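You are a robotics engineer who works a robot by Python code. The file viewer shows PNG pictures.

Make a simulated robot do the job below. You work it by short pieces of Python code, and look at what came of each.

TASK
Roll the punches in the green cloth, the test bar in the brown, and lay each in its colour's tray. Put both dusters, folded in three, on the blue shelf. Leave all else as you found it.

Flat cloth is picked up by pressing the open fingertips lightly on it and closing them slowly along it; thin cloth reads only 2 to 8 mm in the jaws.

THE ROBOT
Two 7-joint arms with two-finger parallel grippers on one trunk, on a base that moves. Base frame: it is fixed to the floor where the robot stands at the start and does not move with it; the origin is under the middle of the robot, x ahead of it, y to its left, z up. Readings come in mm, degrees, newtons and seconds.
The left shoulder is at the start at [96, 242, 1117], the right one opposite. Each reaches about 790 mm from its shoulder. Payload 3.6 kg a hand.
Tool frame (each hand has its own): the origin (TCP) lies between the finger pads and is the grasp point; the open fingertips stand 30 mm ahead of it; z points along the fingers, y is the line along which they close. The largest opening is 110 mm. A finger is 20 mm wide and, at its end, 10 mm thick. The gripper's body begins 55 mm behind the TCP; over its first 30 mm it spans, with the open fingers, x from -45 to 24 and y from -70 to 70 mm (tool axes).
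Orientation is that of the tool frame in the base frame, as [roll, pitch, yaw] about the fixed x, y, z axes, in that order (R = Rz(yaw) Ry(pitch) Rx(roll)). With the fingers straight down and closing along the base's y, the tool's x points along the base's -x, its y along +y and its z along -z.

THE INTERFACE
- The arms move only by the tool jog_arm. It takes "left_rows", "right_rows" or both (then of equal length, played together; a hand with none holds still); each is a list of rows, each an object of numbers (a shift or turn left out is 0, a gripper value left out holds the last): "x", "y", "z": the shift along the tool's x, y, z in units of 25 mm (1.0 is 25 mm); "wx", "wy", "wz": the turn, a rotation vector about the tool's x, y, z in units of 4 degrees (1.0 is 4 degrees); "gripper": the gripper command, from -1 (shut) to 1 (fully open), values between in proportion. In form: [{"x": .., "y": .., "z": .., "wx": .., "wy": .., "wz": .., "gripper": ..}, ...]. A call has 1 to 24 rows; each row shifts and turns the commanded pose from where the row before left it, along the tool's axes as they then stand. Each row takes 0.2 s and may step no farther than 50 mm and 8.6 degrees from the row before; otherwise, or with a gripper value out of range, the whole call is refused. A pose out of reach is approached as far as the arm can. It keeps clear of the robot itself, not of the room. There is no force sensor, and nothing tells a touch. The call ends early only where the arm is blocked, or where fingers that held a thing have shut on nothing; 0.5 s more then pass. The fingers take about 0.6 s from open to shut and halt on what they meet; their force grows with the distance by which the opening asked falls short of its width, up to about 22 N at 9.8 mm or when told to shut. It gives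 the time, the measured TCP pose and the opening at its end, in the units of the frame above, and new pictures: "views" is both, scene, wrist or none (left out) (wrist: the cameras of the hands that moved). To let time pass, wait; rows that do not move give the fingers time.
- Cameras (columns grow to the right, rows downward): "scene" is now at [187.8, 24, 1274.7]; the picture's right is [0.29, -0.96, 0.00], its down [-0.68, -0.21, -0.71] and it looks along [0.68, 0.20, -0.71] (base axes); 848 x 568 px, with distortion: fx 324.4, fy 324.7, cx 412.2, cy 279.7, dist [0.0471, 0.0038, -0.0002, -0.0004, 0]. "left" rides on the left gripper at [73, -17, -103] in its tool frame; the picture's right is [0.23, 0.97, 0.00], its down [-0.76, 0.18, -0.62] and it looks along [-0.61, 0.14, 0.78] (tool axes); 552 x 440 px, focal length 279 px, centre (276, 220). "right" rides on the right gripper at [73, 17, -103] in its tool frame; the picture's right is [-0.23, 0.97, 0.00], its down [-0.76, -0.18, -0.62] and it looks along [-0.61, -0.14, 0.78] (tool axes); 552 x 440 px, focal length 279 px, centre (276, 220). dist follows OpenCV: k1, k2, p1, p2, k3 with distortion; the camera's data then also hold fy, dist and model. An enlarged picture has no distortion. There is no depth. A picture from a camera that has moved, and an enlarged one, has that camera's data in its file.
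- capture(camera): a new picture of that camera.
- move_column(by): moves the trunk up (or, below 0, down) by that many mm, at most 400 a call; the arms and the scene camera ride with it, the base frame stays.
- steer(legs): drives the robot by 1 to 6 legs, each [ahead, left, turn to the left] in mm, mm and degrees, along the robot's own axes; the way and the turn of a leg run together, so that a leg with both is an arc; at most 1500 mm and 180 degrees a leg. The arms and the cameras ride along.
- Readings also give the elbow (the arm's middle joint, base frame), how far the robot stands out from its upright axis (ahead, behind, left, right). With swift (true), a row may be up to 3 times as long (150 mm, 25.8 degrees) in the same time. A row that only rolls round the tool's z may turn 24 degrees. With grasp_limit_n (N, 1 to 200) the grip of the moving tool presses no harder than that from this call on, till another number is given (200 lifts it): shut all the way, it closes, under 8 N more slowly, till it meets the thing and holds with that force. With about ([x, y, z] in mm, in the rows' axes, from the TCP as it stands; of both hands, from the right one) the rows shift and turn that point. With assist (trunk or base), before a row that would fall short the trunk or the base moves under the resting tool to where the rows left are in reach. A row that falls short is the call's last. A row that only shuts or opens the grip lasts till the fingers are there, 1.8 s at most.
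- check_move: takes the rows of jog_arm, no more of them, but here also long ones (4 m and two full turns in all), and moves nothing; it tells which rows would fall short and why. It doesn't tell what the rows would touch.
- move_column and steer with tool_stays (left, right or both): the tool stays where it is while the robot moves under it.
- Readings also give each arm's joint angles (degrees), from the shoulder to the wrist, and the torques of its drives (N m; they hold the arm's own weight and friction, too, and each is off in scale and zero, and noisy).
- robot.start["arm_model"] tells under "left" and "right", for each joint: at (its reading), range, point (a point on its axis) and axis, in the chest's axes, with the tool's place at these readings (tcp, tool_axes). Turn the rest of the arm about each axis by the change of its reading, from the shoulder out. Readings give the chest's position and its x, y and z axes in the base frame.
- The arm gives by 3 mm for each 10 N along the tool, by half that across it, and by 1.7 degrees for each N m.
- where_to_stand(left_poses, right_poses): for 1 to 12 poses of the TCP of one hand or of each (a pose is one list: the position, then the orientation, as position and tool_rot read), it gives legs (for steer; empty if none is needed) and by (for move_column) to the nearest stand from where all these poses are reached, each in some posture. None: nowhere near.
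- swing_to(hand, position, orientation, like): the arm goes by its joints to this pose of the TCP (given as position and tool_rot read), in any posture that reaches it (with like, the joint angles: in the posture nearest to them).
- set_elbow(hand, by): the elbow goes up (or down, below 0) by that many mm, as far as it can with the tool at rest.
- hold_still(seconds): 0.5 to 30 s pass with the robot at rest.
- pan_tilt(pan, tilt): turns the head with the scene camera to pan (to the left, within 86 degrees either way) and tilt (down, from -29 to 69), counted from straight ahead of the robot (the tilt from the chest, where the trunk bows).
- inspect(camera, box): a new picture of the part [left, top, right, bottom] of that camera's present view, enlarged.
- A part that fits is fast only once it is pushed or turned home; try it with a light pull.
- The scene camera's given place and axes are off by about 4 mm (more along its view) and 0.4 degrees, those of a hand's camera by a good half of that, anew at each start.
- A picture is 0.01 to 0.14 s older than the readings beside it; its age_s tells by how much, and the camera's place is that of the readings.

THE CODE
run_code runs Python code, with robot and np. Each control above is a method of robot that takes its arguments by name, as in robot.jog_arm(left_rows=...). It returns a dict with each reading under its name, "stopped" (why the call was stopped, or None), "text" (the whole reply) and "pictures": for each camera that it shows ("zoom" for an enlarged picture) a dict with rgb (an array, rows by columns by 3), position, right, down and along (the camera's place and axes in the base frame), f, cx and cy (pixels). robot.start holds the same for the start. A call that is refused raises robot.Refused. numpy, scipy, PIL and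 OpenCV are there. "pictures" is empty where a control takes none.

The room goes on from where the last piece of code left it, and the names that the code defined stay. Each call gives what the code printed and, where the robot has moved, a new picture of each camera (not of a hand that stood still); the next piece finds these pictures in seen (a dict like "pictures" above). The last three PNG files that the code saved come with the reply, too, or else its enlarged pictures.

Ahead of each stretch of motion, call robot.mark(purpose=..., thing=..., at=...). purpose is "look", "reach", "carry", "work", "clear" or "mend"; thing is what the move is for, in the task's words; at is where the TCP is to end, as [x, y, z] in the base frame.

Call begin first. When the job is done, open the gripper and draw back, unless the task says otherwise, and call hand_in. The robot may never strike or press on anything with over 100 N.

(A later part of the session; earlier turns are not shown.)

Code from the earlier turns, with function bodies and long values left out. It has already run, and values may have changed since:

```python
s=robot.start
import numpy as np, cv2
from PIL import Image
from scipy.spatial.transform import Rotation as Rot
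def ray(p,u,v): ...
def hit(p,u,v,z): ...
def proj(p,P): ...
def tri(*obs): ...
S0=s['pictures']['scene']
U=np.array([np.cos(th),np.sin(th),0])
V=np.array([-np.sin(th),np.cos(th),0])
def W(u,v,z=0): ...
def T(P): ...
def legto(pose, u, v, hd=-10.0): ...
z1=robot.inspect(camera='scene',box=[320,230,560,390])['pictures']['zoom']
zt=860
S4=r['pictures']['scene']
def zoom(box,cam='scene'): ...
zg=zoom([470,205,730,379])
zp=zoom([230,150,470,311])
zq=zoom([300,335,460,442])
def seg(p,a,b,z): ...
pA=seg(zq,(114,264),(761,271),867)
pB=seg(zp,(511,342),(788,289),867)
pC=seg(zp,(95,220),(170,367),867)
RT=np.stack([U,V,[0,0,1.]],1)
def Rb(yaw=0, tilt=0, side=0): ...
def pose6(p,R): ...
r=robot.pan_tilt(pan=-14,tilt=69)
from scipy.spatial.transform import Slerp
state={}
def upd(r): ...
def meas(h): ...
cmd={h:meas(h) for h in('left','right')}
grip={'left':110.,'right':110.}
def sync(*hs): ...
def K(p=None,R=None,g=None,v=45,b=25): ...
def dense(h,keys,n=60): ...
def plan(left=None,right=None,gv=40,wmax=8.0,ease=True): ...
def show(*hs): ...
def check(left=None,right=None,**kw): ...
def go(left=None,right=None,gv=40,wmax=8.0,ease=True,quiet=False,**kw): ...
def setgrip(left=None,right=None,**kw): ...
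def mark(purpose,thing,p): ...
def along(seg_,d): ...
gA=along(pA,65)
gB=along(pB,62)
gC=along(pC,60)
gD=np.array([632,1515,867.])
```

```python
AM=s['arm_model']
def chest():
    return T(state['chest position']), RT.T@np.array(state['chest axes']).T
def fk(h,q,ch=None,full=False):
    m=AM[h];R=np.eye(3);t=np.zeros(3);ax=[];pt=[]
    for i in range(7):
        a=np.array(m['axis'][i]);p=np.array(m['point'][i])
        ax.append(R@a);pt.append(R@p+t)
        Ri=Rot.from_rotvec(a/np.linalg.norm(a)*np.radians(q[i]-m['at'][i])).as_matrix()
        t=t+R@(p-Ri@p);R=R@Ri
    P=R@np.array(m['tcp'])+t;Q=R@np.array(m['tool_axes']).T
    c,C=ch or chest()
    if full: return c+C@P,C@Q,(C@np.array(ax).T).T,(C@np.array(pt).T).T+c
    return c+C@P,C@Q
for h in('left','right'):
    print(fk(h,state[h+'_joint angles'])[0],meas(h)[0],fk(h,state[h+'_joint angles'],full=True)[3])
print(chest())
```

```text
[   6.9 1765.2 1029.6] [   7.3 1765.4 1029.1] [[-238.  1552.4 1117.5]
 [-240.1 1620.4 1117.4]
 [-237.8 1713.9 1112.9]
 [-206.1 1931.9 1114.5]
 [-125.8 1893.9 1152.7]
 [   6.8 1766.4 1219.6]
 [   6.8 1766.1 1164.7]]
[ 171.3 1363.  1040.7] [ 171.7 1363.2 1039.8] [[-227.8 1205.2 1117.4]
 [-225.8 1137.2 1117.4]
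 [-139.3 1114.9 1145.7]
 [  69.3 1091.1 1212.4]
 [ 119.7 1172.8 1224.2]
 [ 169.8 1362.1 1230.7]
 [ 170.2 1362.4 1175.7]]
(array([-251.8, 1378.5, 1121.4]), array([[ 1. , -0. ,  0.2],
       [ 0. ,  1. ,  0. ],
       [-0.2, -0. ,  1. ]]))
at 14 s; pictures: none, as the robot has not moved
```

```python
def ik(h,p,R,q0,ch=None,lim=True,iters=80,mid=0.0):
    q=np.array(q0,float);rg=np.array(AM[h]['range']);ch=ch or chest()
    for _ in range(iters):
        P,Q,ax,pt=fk(h,q,ch,True)
        e=np.concatenate([(np.array(p)-P)/300,Rot.from_matrix(R@Q.T).as_rotvec()])
        J=np.concatenate([np.cross(ax,P-pt).T/300,ax.T])
        Ji=J.T@np.linalg.inv(J@J.T+1e-3*np.eye(6))
        dq=Ji@e
        if mid: dq+=(np.eye(7)-np.linalg.pinv(J)@J)@(-mid*((q-rg.mean(1))/((rg[:,1]-rg[:,0])/2))**3)
        dq=np.degrees(dq);mx=np.abs(dq).max()
        q+=dq*min(1,15/max(mx,1e-9))
        if lim:q=np.clip(q,rg[:,0]+1,rg[:,1]-1)
        if mx<.02:break
    P,Q,ax,pt=fk(h,q,ch,True)
    return q,np.linalg.norm(P-p),np.degrees(Rot.from_matrix(R@Q.T).magnitude()),pt[3]
def stand(u,v,hd=0,dz=0):
    Z=Rot.from_euler('z',hd,degrees=True).as_matrix()
    return np.array([u,v,0])+Z@np.array([77,0,1121.3+dz]),Z@np.array([[0.9771,0,-0.2129],[0,1,0],[0.2129,0,0.9771]]).T
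rng=np.random.default_rng(0)
def fams(h,p,R,ch,n=24):
    rg=np.array(AM[h]['range']);res=[]
    for _ in range(n):
        q,e,a,el=ik(h,np.array(p,float),R,rng.uniform(rg[:,0],rg[:,1]),ch,mid=.3,iters=120)
        if e<2 and a<1 and not any(np.abs(q-x[0]).max()<15 for x in res):res.append((q,el))
    for q,el in res:print('   ',q.round(),'elbow',el.round())
ch=stand(-300,990)
for h,sg in(('left',1),('right',-1)):
    for p in([45,990+sg*65,891],[315,990+sg*65,891]):
        print(h,p);fams(h,p,Rb(-90*sg),ch,14)
```

```text
left [45, 1055, 891]
    [  97.   26.  -93.  130. -132.  108.  160.] elbow [  88. 1341. 1089.]
    [ 103.   25.  -99.  130.  116. -100.   46.] elbow [  91. 1338. 1119.]
left [315, 1055, 891]
    [  68.  -21.   -0.   60.   57. -159.   -8.] elbow [  52. 1118.  977.]
    [ 106.    9. -105.   60. -109.   95.  111.] elbow [ 108. 1252. 1128.]
right [45, 925, 891]
    [  97.   26.  -93.  130. -132.  108.  160.] elbow [  88.  639. 1089.]
right [315, 925, 891]
    [ 70. -11. -19.  60. 122. 159.  45.] elbow [ 68. 816. 977.]
    [  91.    9.  -76.   60.  113. -117.   -2.] elbow [ 104.  727. 1064.]
    [ 106.    9. -105.   60. -109.   95.  111.] elbow [ 108.  727. 1128.]
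at 14 s; pictures: none, as the robot has not moved
```

```python
q0=np.array(state['right_joint angles'])
ph=np.array([gA[0],gA[1],965]);Rh=Rb(77)
q1,e,a,el=ik('right',ph,Rh,[110,5,-93,105,75,-110,-30]);print(q1,e,a,el)
for t in np.linspace(0,1,9):
    P,Q,ax,pt=fk('right',q0+(q1-q0)*t,full=True);print(P,Q[:,2].round(2),pt[3])
for p,R in(([gA[0],gA[1],893],Rb(77)),([212,1001,895],Rb(88.7)),([gB[0],gB[1],893],Rb(94.5))):
    print(ik('right',np.array(p),R,q1))
```

```text
[ 113.5   16.7  -94.   113.7  131.6 -102.6   52.9] 4.802164297199295e-07 9.46471934075828e-08 [  77.7 1084.3 1175.4]
[ 171.3 1363.  1040.7] [ 0.  0. -1.] [  69.3 1091.1 1212.4]
[ 114.8 1439.2 1049.9] [-0.2  0.4 -0.9] [  70.7 1090.3 1207.8]
[  72.8 1505.  1098.5] [-0.4  0.7 -0.6] [  71.9 1089.4 1203.3]
[  75.6 1547.7 1157.4] [-0.3  0.9 -0.2] [  73.  1088.6 1198.6]
[ 120.1 1563.3 1181.5] [-0.  1. -0.] [  74.1 1087.7 1194. ]
[ 168.  1551.4 1146.3] [ 0.3  0.9 -0.2] [  75.1 1086.9 1189.4]
[ 176.8 1512.2 1069.4] [ 0.4  0.7 -0.5] [  76.  1086.  1184.7]
[ 134.4 1448.9  996.7] [ 0.3  0.4 -0.9] [  76.9 1085.1 1180.1]
[  66.6 1372.9  965. ] [-0.  0. -1.] [  77.7 1084.3 1175.4]
(array([104. ,  16.3, -98.1, 113.8, 118.7, -98.9,  52.5]), np.float64(7.425505031992893e-07), np.float64(1.3654384043357942e-07), array([  83.5, 1086.5, 1122.5]))
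(array([  94.4,   62.7,  -85.1,   91.9,  120.3, -106.7,  -24. ]), np.float64(5.0008001292336334e-05), np.float64(7.388935733704033e-06), array([ -50.2,  878.4, 1096.9]))
(array([  96.2,    5.8,  -80.9,   35.4,  114.8, -109.4,  -28.4]), np.float64(0.0004955022811930302), np.float64(5.4348245219077475e-05), array([  86.3, 1143.4, 1088.7]))
at 14 s; pictures: none, as the robot has not moved
```

```python
mark('reach','the front punch',[gA[0],gA[1],893])
upd(robot.pan_tilt(pan=-18,tilt=48))
P6=pose6(ph,Rh)
r=upd(robot.swing_to(hand='right',position=P6[:3],orientation=P6[3:],like=[float(x) for x in q1]))
print(r['stopped']);cmd['right']=(ph,Rh);show('right')
def cap(c): return robot.capture(camera=c)['pictures'][c]
H1=cap('right')
def overlay(p,pts,name,scale=2,col=(255,0,0),lines=False):
    im=cv2.resize(np.ascontiguousarray(p['rgb']),None,fx=scale,fy=scale,interpolation=cv2.INTER_CUBIC)
    uv=proj(p,[W(*x) for x in pts])
    for a in uv: cv2.drawMarker(im,(int((a[0]+.5)*scale),int((a[1]+.5)*scale)),col,cv2.MARKER_CROSS,12,1)
    Image.fromarray(im).save(name);return uv
print(overlay(H1,[pA[0],pA[1],gA],'o1.png'))
```

```text
None
right at [  67.  1372.4  965. ] off [ 0.4 -0.5  0. ] rot err 0.3 w 110.0 q [114.6, 16.8, -95.0, 113.7, 131.9, -101.1, 51.7] elb [  77.  1083.9 1180.1]
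[[293.7 200.5]
 [235.5 -49.9]
 [277.  128.7]]
at 21 s; pictures: scene, right, o1.png
```

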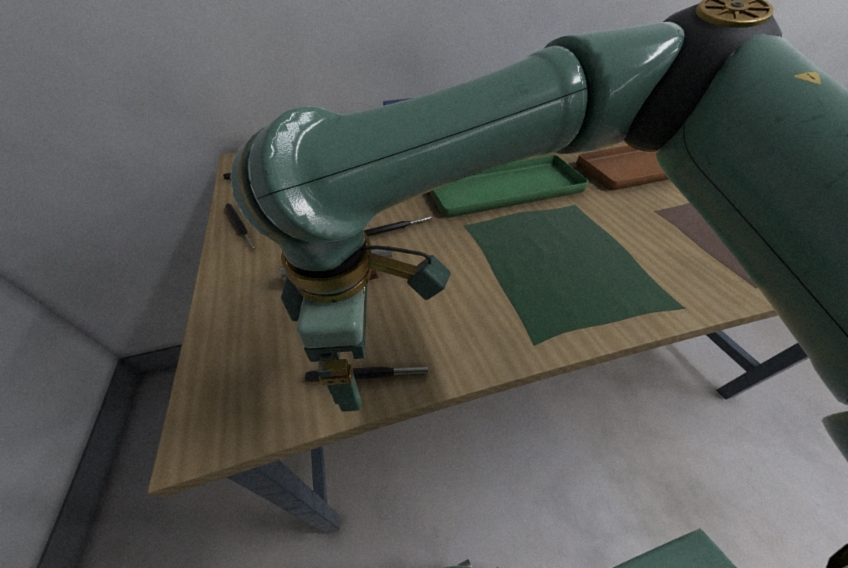

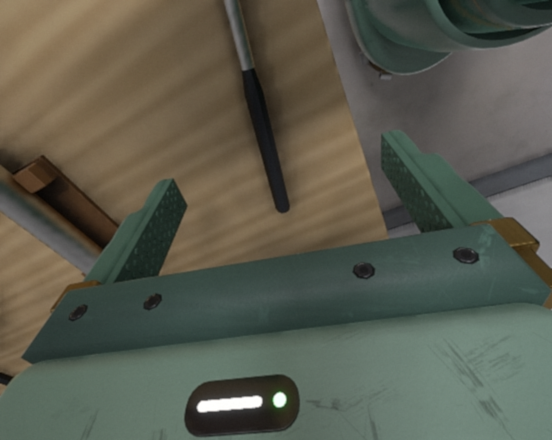

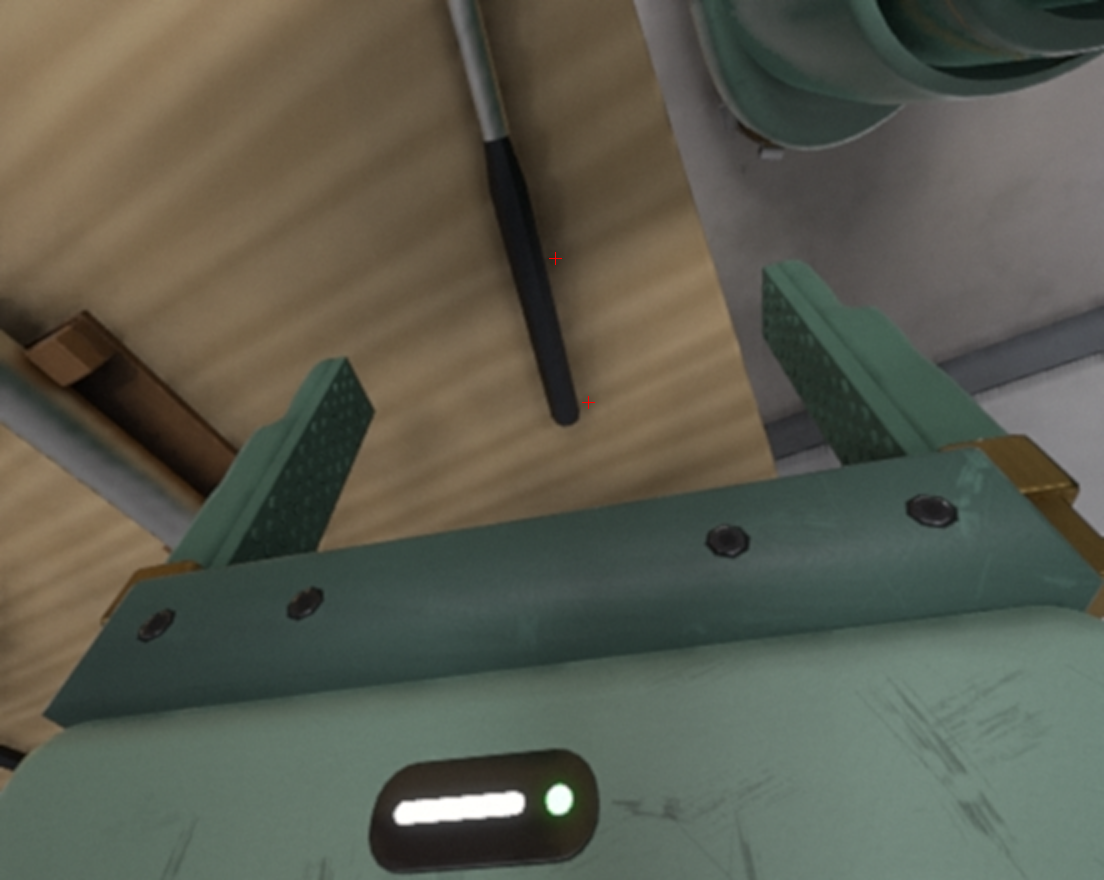

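```python
def toolpts(h,pts):
    p,R=meas(h);return [p+R@np.array(x,float) for x in pts]
tips=[(10,55,30),(-10,55,30),(10,-55,30),(-10,-55,30),(10,65,30),(10,-65,30)]
print(proj(H1,[W(*x) for x in toolpts('right',tips)]))
Z1=zoom([140,90,420,313],'right')
print(overlay(Z1,toolpts('right',tips),'o1.png',scale=2))
print(T(hit(H1,283,210,867)),T(hit(H1,249,69,867)),T(hit(H1,318,0,860)),T(hit(H1,387,236,860)))
print(T(hit(zq,578,268,867)))
print(tri((H1,249,69),(zq,578,268)),T(tri((H1,249,69),(zq,578,268))[0]))
for z in (100,300,600,850): print(z,T(hit(H1,347,10,z)),T(hit(H1,425,0,z)),T(hit(H1,385,25,z)))
```

```text
[[382.4 133.9]
 [382.3 169.8]
 [174.2 178.6]
 [189.4 207.7]
 [403.7 129.4]
 [157.3 182.2]]
[[477.9  86.8]
 [477.6 157.4]
 [ 67.3 174.8]
 [ 97.4 232.2]
 [520.   77.8]
 [ 34.2 181.9]]
[  93.9 1441.4  867. ] [  65.8 1330.1  867. ] [  12.9 1317.2  860. ] [  16.5 1520.8  860. ]
[  55.4 1323.3  867. ]
(array([ 709.7, 1299.1,  855.8]), [np.float64(5.594962700346772), np.float64(5.5949627003461755)]) [  64.3 1326.7  855.8]
100 [-134.1 1414.4  100. ] [-331.9 1486.7  100. ] [-221.4 1495.   100. ]
300 [ -99.1 1392.   300. ] [-256.  1449.3  300. ] [-168.4 1455.9  300. ]
600 [ -46.5 1358.3  600. ] [-142.1 1393.3  600. ] [ -88.7 1397.3  600. ]
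850 [  -2.8 1330.3  850. ] [ -47.2 1346.6  850. ] [ -22.4 1348.4  850. ]
at 21 s; pictures: o1.png
```

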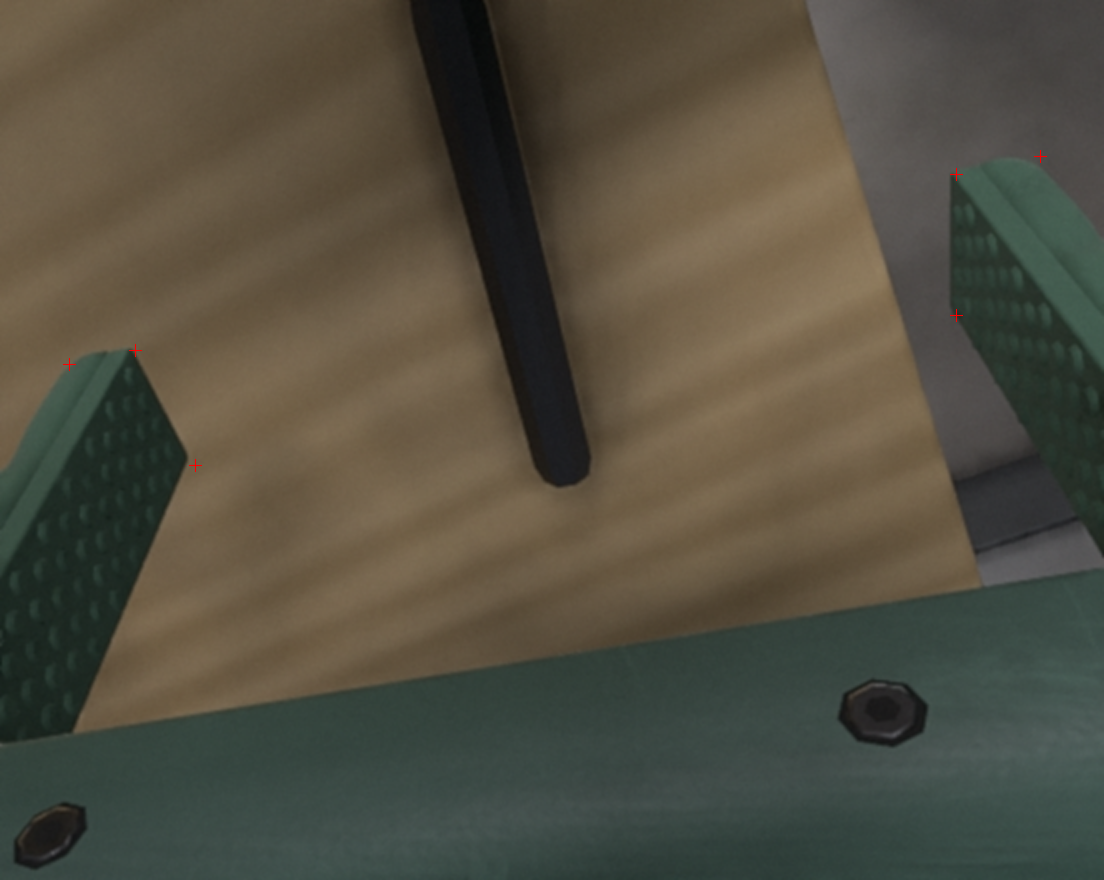

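```python
hA=(T(hit(H1,283,210,865)),T(hit(H1,249,69,865)));gA2=along(hA,66);angA=np.degrees(np.arctan2(*(hA[1]-hA[0])[[1,0]]));print(gA2,angA)
go(right=[K([gA2[0],gA2[1],912],Rb(180+angA),40,v=20)])
H2=cap('right');Z2=zoom([140,90,420,313],'right')
Image.fromarray(H2['rgb']).resize((1104,880),Image.BICUBIC).save('o1.png')
```

```text
[  78.3 1378.7  865. ] -104.15747083489848
4 rows
right at [  78.6 1378.7  911.1] off [ 0.3  0.  -0.9] rot err 0.2 w 40.3 q [107.9, 15.1, -98.5, 110.9, 122.7, -98.2, 50.9] elb [  83.5 1092.3 1142.9]
at 22 s; pictures: scene, right, o1.png
```

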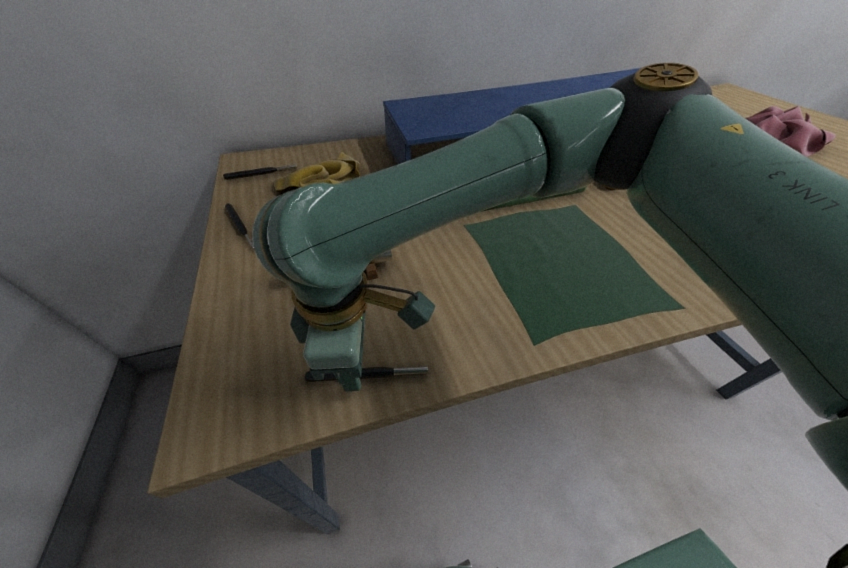

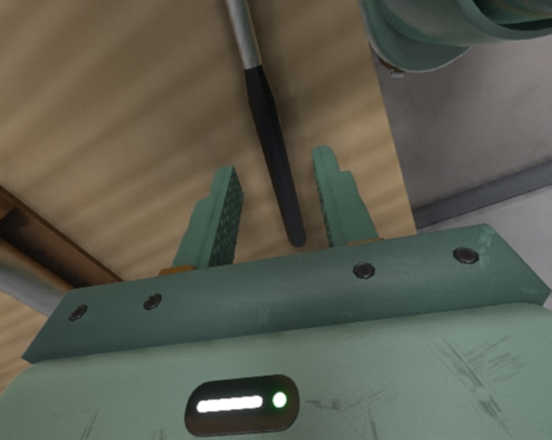

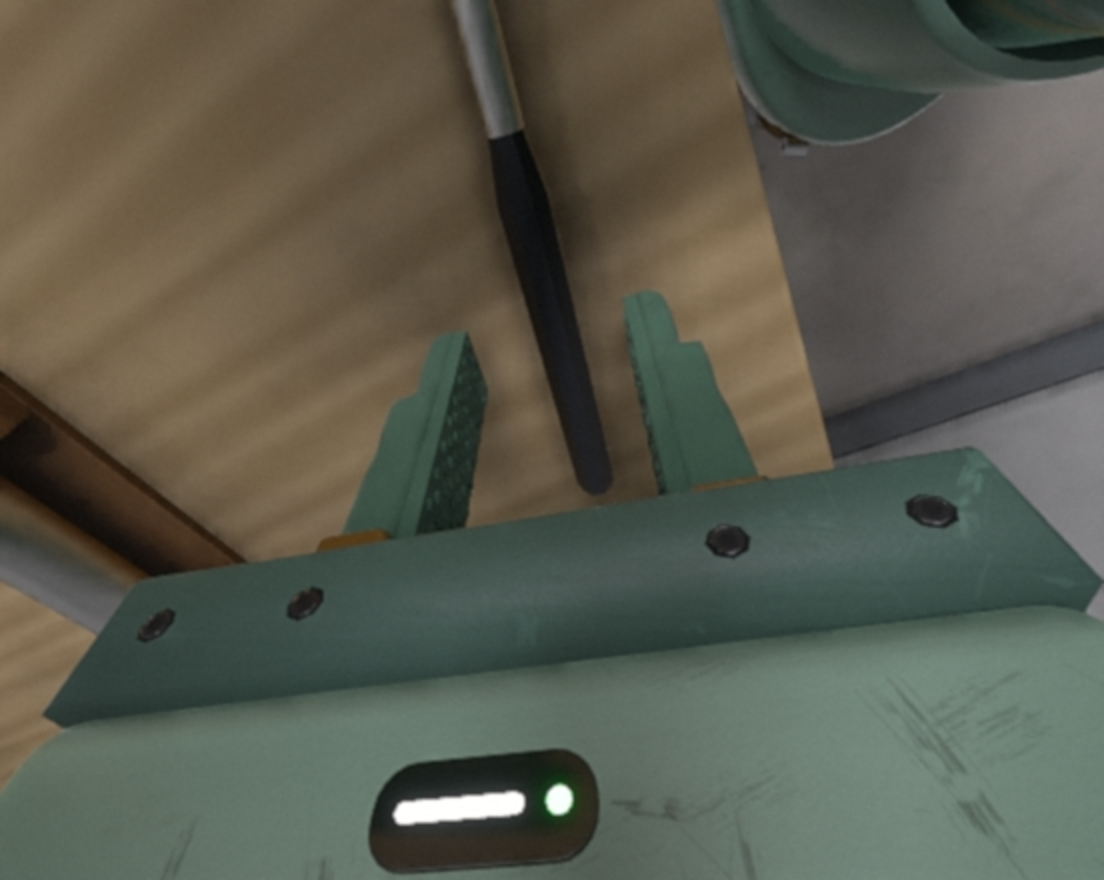

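```python
X,e=tri((H1,282.5,212),(H2,297.8,246.3));print(T(X),e)
X,e=tri((H1,248.3,69),(H2,253,67.3));print(T(X),e)
for z in (850,855,860): print(z,T(hit(H1,387,236,z)),T(hit(H2,416,234,z)),T(hit(H1,318,0,z)),T(hit(H2,358,0,z)))
zd=zoom([205,135,375,249])
zg2=zoom([450,190,700,357])
```

```text
[  92.5 1437.1  875.9] [np.float64(0.052600612999559544), np.float64(0.05260061299938496)]
[  69.6 1332.7  844.7] [np.float64(0.13076507701006956), np.float64(0.13076507701024667)]
850 [  15.6 1531.2  850. ] [  13.9 1490.3  850. ] [  11.8 1317.8  850. ] [  11.7 1330.4  850. ]
855 [  16.1 1526.   855. ] [  14.8 1484.9  855. ] [  12.3 1317.5  855. ] [  12.7 1329.9  855. ]
860 [  16.5 1520.8  860. ] [  15.8 1479.5  860. ] [  12.9 1317.2  860. ] [  13.7 1329.4  860. ]
at 22 s; pictures: 043_zoom.png, 044_zoom.png
```

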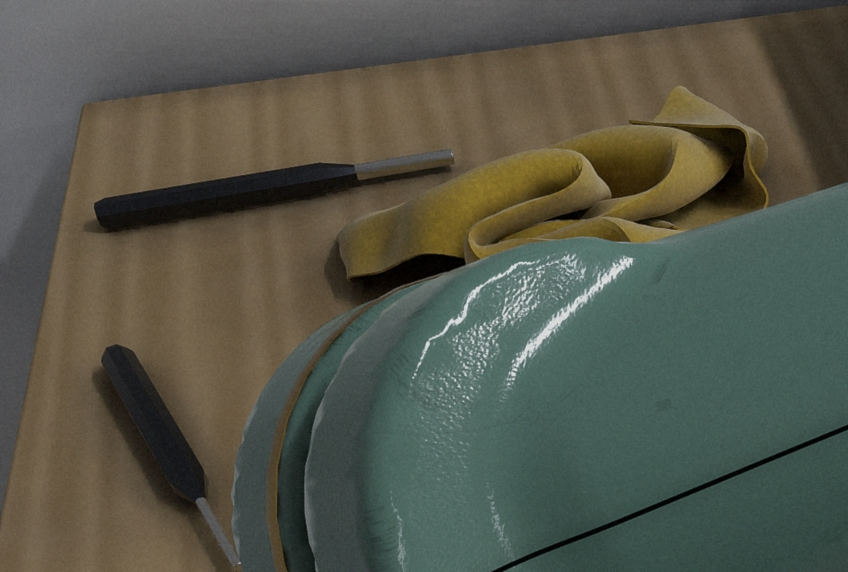

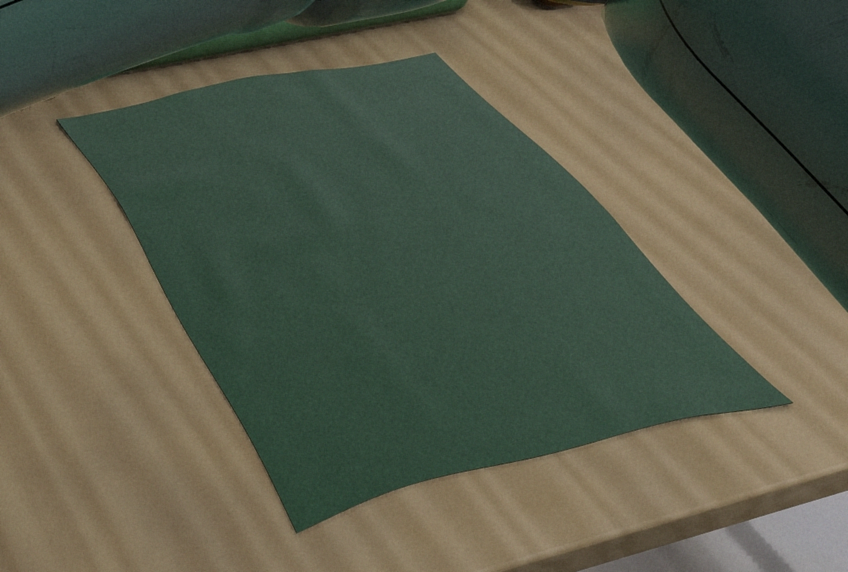

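```python
go(right=[K([78.6,1378.7,893],None,30,v=12)])
print(state['right_joint torques'])
setgrip(right=0);show('right');print(state['right_joint torques'])
H3=cap('right')
Image.fromarray(H3['rgb']).resize((1104,880),Image.BICUBIC).save('o1.png')
print('D');pD=seg(zd,(97,213),(453,158),867);print('C');seg(zd,(113,350),(200,500),867)
for n,uv in dict(gFL=(296,532),gFR=(792,403),gBR=(435,53),gBL=(57,120)).items():
    print(n,T(hit(zg2,*uv,zt+1)))
```

```text
2 rows
right at [  79.2 1378.6  893.8] off [ 0.6 -0.1  0.8] rot err 0.2 w 30.5 q [105.7, 15.0, -99.5, 110.5, 119.6, -97.1, 50.6] elb [  84.4 1093.6 1130.1]
[13.76, -1.48, 6.66, 1.39, 0.43, 0.04, -0.07]
right width 13.0 None
right at [  79.3 1378.9  893.7] off [0.7 0.2 0.7] rot err 0.2 w 13.0 q [105.7, 14.9, -99.5, 110.6, 119.4, -97.1, 50.8] elb [  84.4 1093.6 1130.1]
[12.63, -1.47, 6.03, 1.31, 0.47, 0.14, -0.01]
D
[ 630.6 1576.8  867. ] [ 635.1 1416.9  867. ] len 160.0 ang -88.4
C
[ 514.7 1561.5  867. ] [ 403.3 1522.6  867. ] len 118.0 ang -160.8
gFL [  40.6 1122.   861. ]
gFR [ 36.4 868.8 861. ]
gBR [317.9 862.4 861. ]
gBL [ 322.7 1113.1  861. ]
at 23 s; pictures: scene, right, o1.png
```

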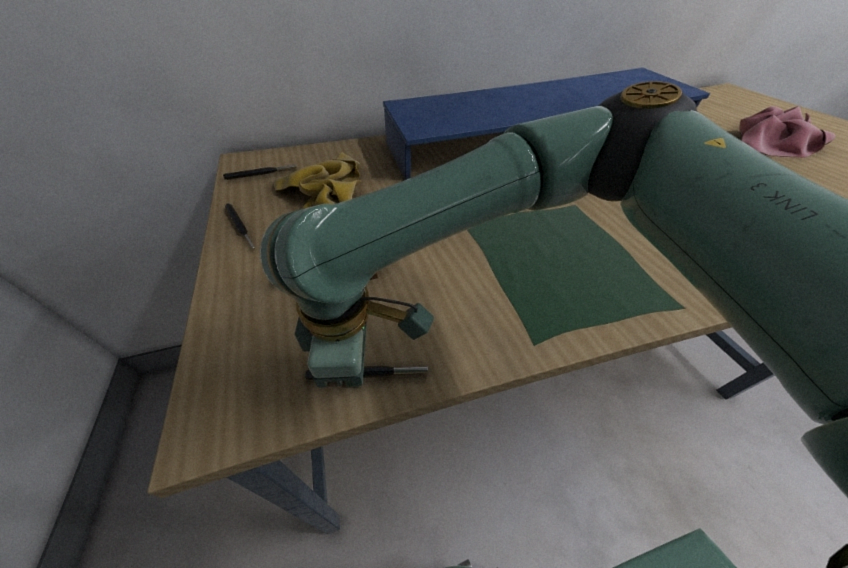

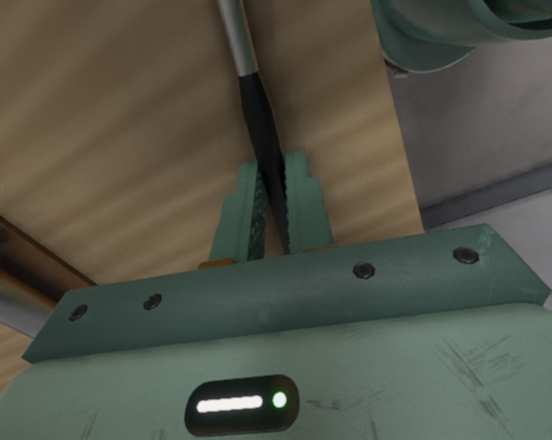

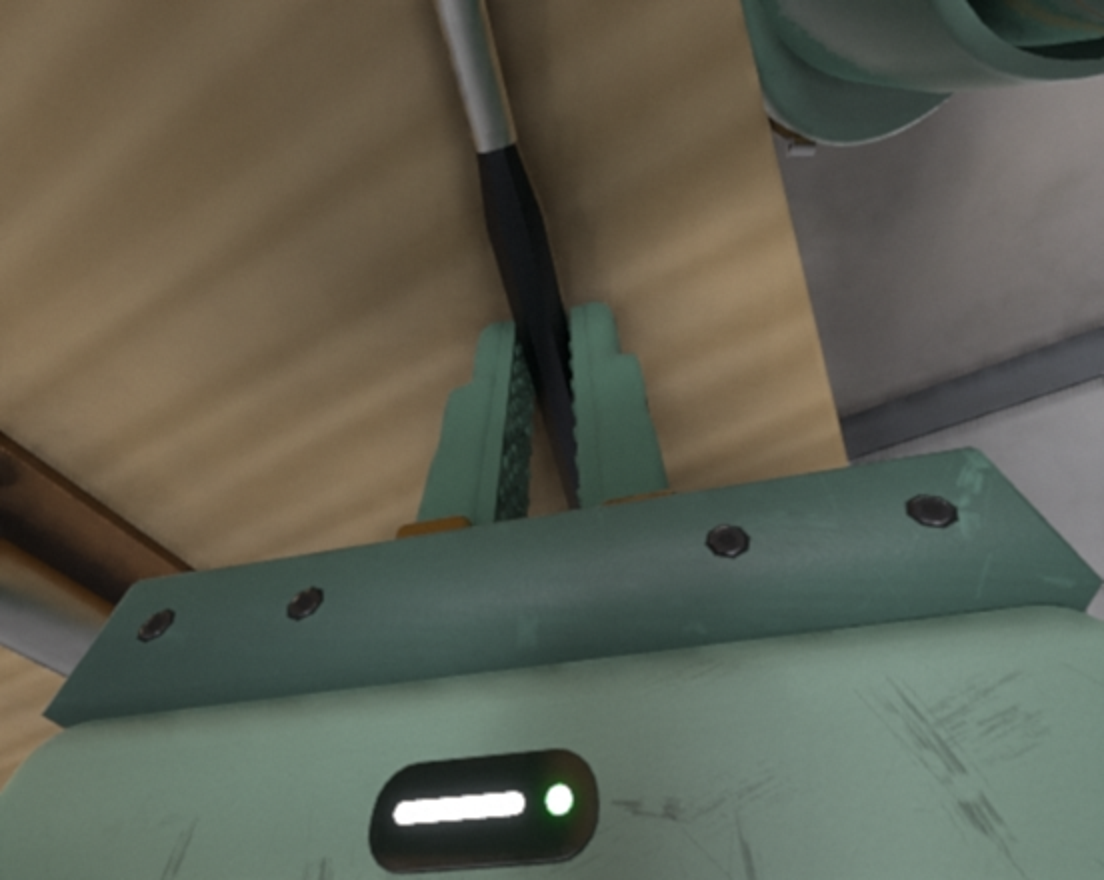

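```python
mark('carry','the front punch',[253,1005,895])
ks=[K([79,1378.7,945],v=25,b=30),K([150,1150,955],Rb(83),b=80),K([253,1005,945],Rb(88.7),b=20),K([253,1005,918],v=20)]
check(right=ks);go(right=ks)
H=cap('right');Image.fromarray(H['rgb']).resize((1104,880),Image.BICUBIC).save('o1.png')
```

```text
14 rows: every row is in reach
14 rows
right at [ 253.8 1004.8  917. ] off [ 0.8 -0.2 -1. ] rot err 0.2 w 13.0 q [98.3, 55.4, -85.9, 80.1, 123.2, -110.1, -26.5] elb [ -18.   902.7 1106.1]
at 27 s; pictures: scene, right, o1.png
```

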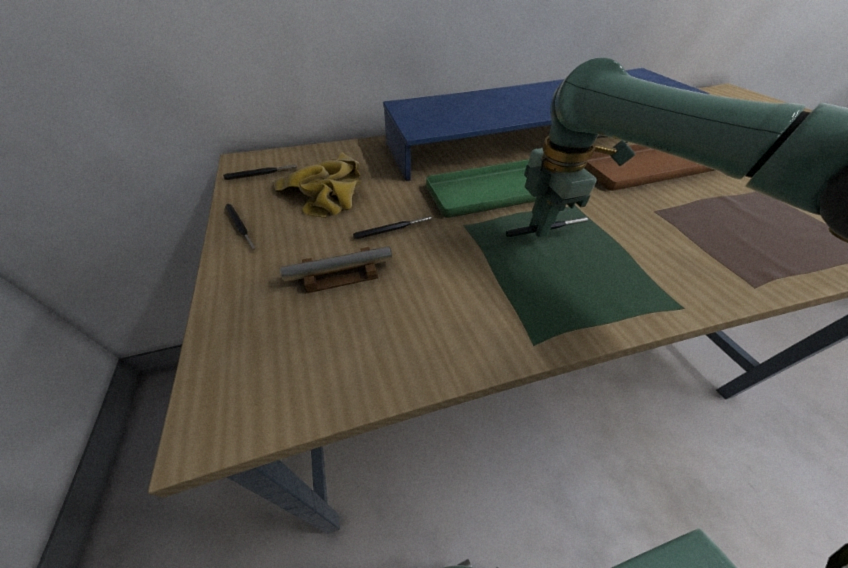

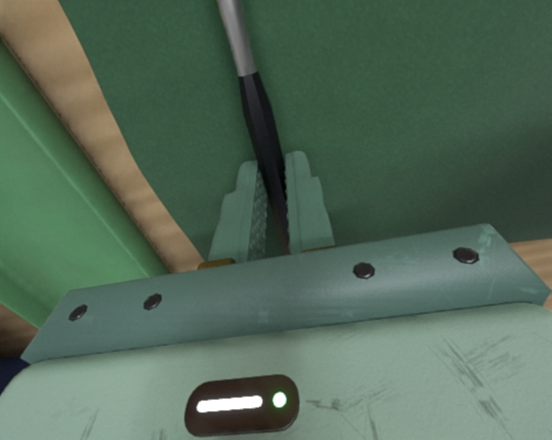

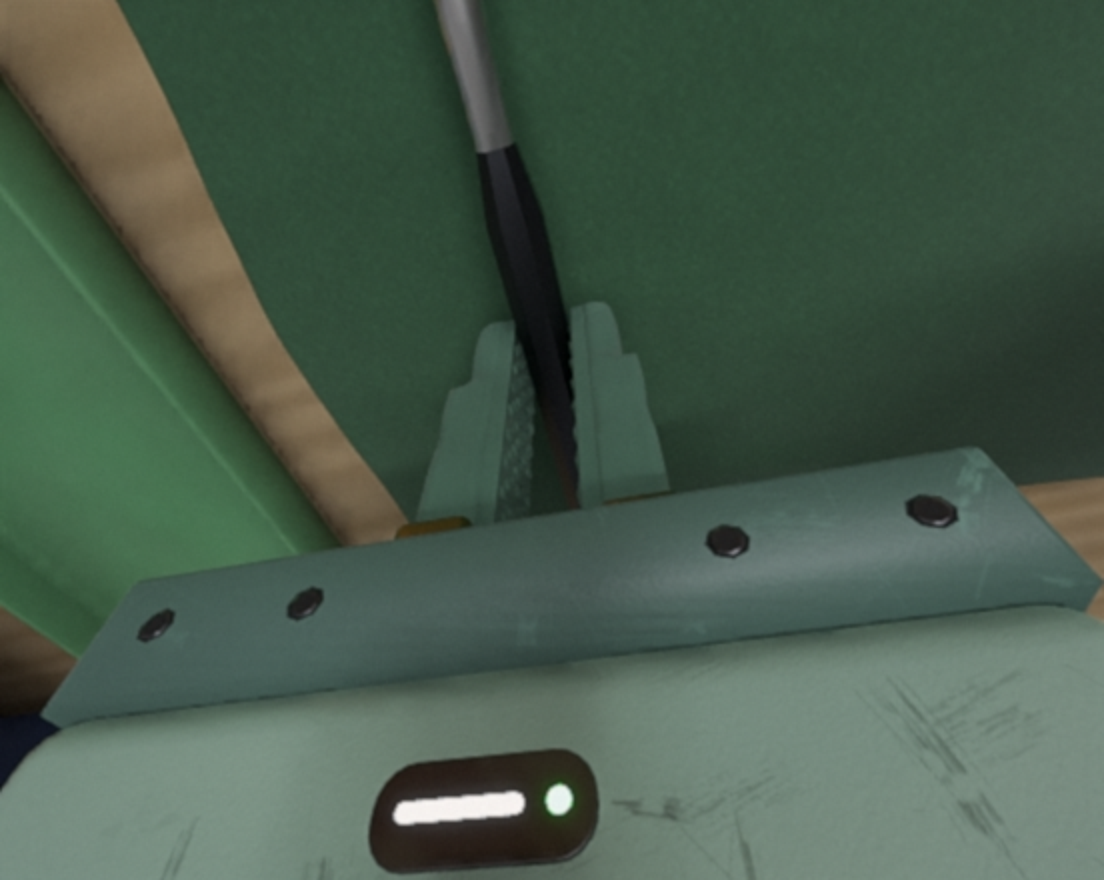

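```python
for uv in [(118,0),(195,170),(280,340),(405,512),(1025,485),(1103,476)]: print(T(hit(H,uv[0]/2,uv[1]/2,861)))
print('tray',T(hit(H,0,36,861)),T(hit(H,168,272,861)))
zz=zoom([480,180,640,287])
print(overlay(zz,toolpts('right',[(10,7,30),(-10,7,30),(10,17,30),(-10,17,30),(-66,0,26),(94,0,26)]),'o1.png',scale=1))
```

```text
[330.  908.6 861. ]
[335.7 943.4 861. ]
[341.3 993.4 861. ]
[ 334.8 1075.4  861. ]
[  96.5 1122.   861. ]
[  69.  1124.4  861. ]
tray [367.  912.9 861. ] [ 371.3 1086.   861. ]
[[327.  254.3]
 [274.7 263.8]
 [341.9 272.3]
 [289.2 282. ]
 [118.7 268.9]
 [532.8 194.7]]
at 27 s; pictures: o1.png
```

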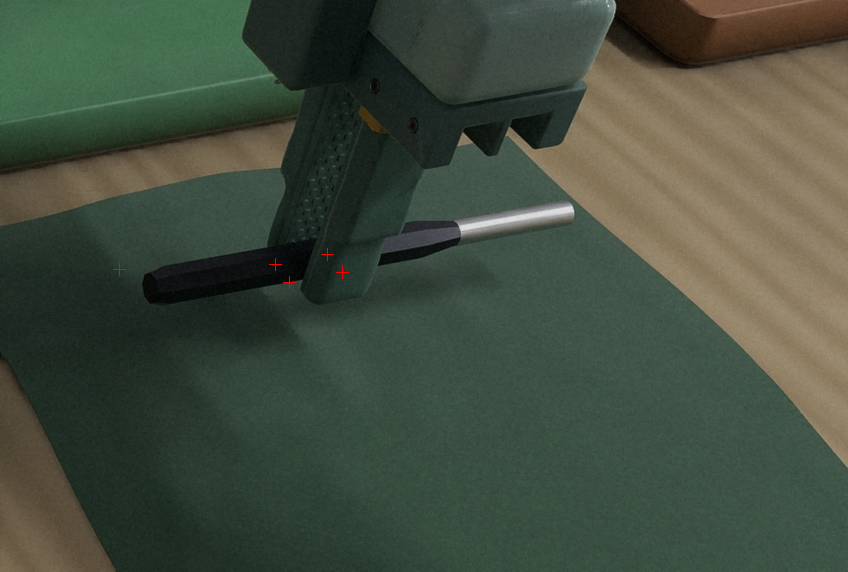

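```python
go(right=[K([254.5,1005,895.5],v=11)])
print(state['right_joint torques'])
mark('clear','the front punch',[254.5,1005,935])
setgrip(right=24)
OFF=np.array([11.5,4,0])
gB=along(pB,62)+OFF;print(gB)
for tl in (0,6,12):
    check(right=[K([254.5,1005,945],v=25),K([gB[0]-10,gB[1],945],Rb(94.5,tl),36),K([gB[0]-30*np.sin(np.radians(tl)),gB[1],893.5])])
```

```text
3 rows
right at [ 255.  1005.1  895.6] off [0.5 0.1 0.1] rot err 0.2 w 13.0 q [95.5, 54.9, -85.6, 79.4, 120.4, -106.9, -28.4] elb [ -17.4  904.9 1096.9]
[14.36, 0.24, 7.21, 1.14, 0.03, -0.18, -0.01]
right width 23.9 None
[ 359.9 1270.5  867. ]
11 rows: every row is in reach
11 rows: every row is in reach
11 rows: every row is in reach
at 28 s; pictures: scene, right
```

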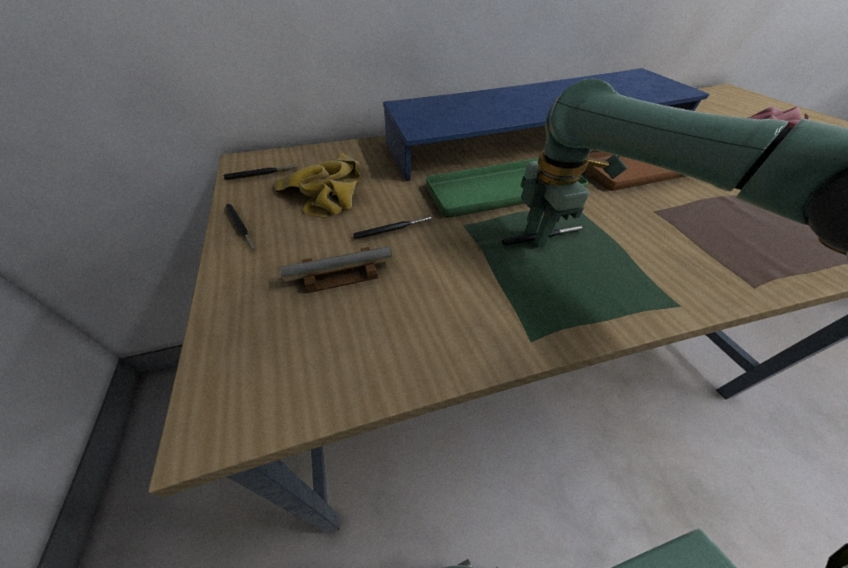

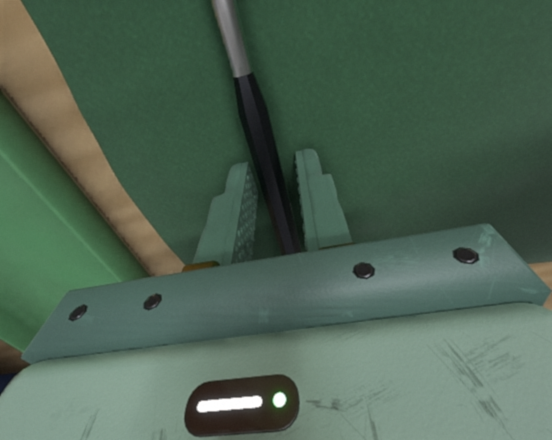

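```python
za=zoom([490,195,600,269])
mark('reach','the second punch',[gB[0],gB[1],893.5])
go(right=[K([255,1005,945],v=25,b=30),K([gB[0],gB[1],945],Rb(94.5),36,b=20),K([gB[0],gB[1],915],v=20)])
H=cap('right');Image.fromarray(H['rgb']).resize((1104,880),Image.BICUBIC).save('o1.png')
Image.fromarray(za['rgb']).save('o2.png')
zg3=zoom([450,190,700,357]);Image.fromarray(zg3['rgb']).save('o3.png')
```

```text
11 rows
right at [ 359.9 1270.1  914.1] off [ 0.  -0.4 -0.9] rot err 0.1 w 37.0 q [99.8, -1.2, -83.4, 20.7, 118.3, -109.8, -35.5] elb [  84.2 1181.6 1108.1]
at 32 s; pictures: scene, right, o1.png, o2.png, o3.png
```

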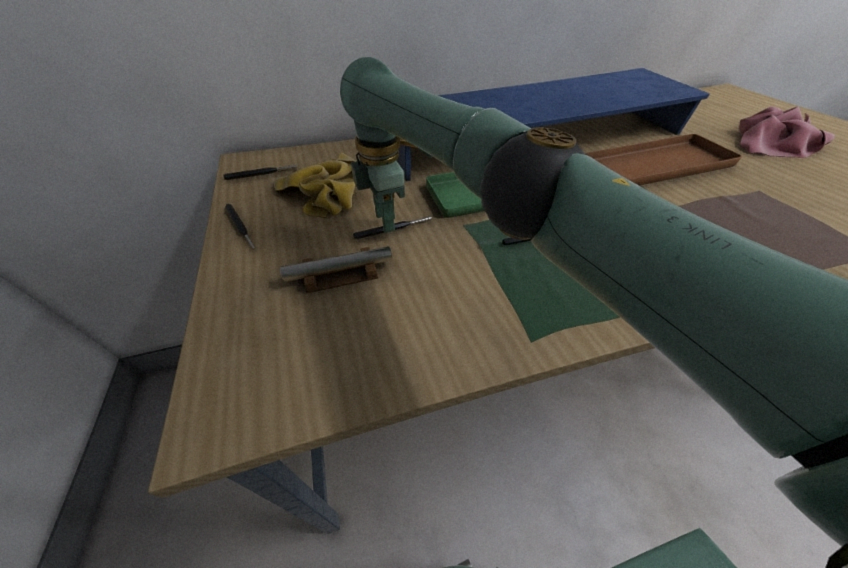

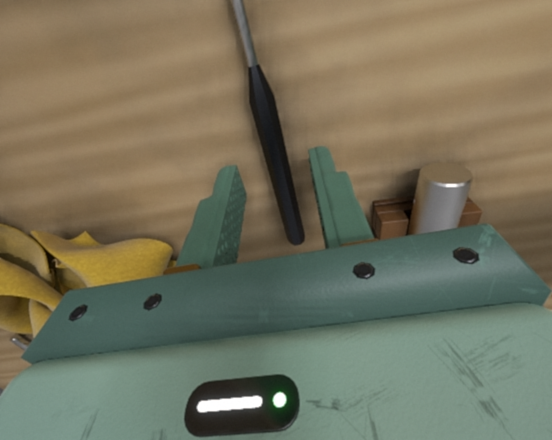

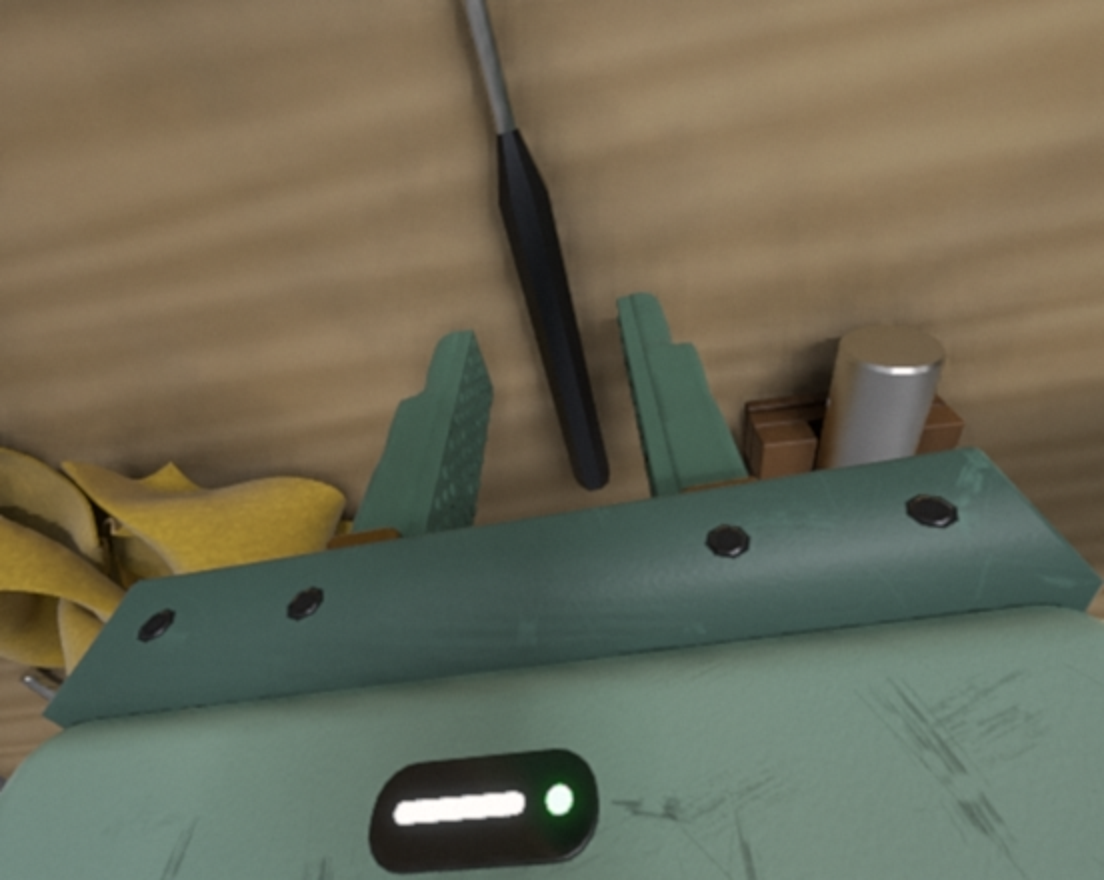

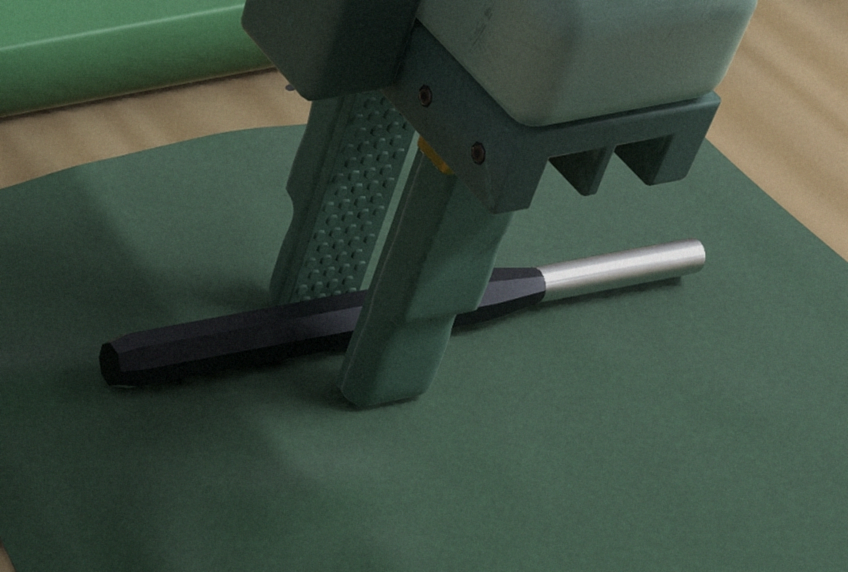

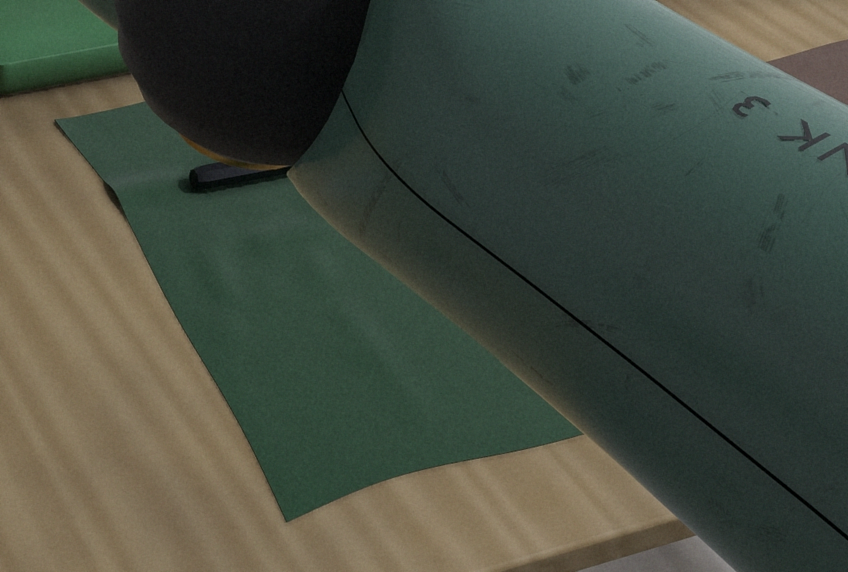

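```python
hB=(T(hit(H,296,244,875)),T(hit(H,253,66,872)));print(hB)
g=along(hB,62);print(g)
go(right=[K([g[0],g[1],893.5],None,30,v=12)])
setgrip(right=0)
mark('carry','the second punch',[228,1005,897])
go(right=[K([g[0]-3,g[1],950],v=25,b=30),K([228,1007,945],Rb(88.7),b=20),K([228,1007,915],v=20)])
H=cap('right');Image.fromarray(H['rgb']).resize((1104,880),Image.BICUBIC).save('o1.png')
zg3=zoom([450,190,700,357]);Image.fromarray(zg3['rgb']).save('o2.png')
```

```text
(array([ 355.9, 1330.9,  875. ]), array([ 363.6, 1219. ,  872. ]))
[ 360.2 1269.   873.3]
2 rows
right at [ 360.1 1269.   894.6] off [-0.1 -0.1  1.1] rot err 0.1 w 30.0 q [98.0, -2.5, -83.4, 17.7, 116.3, -106.9, -38.7] elb [  82.8 1188.9 1099.1]
right width 13.0 None
12 rows
right at [ 228.5 1006.5  915.1] off [ 0.5 -0.5  0.1] rot err 0.2 w 12.9 q [96.3, 59.7, -83.7, 88.2, 122.8, -111.0, -22.5] elb [ -36.8  888.3 1101.9]
at 36 s; pictures: scene, right, o1.png, o2.png
```

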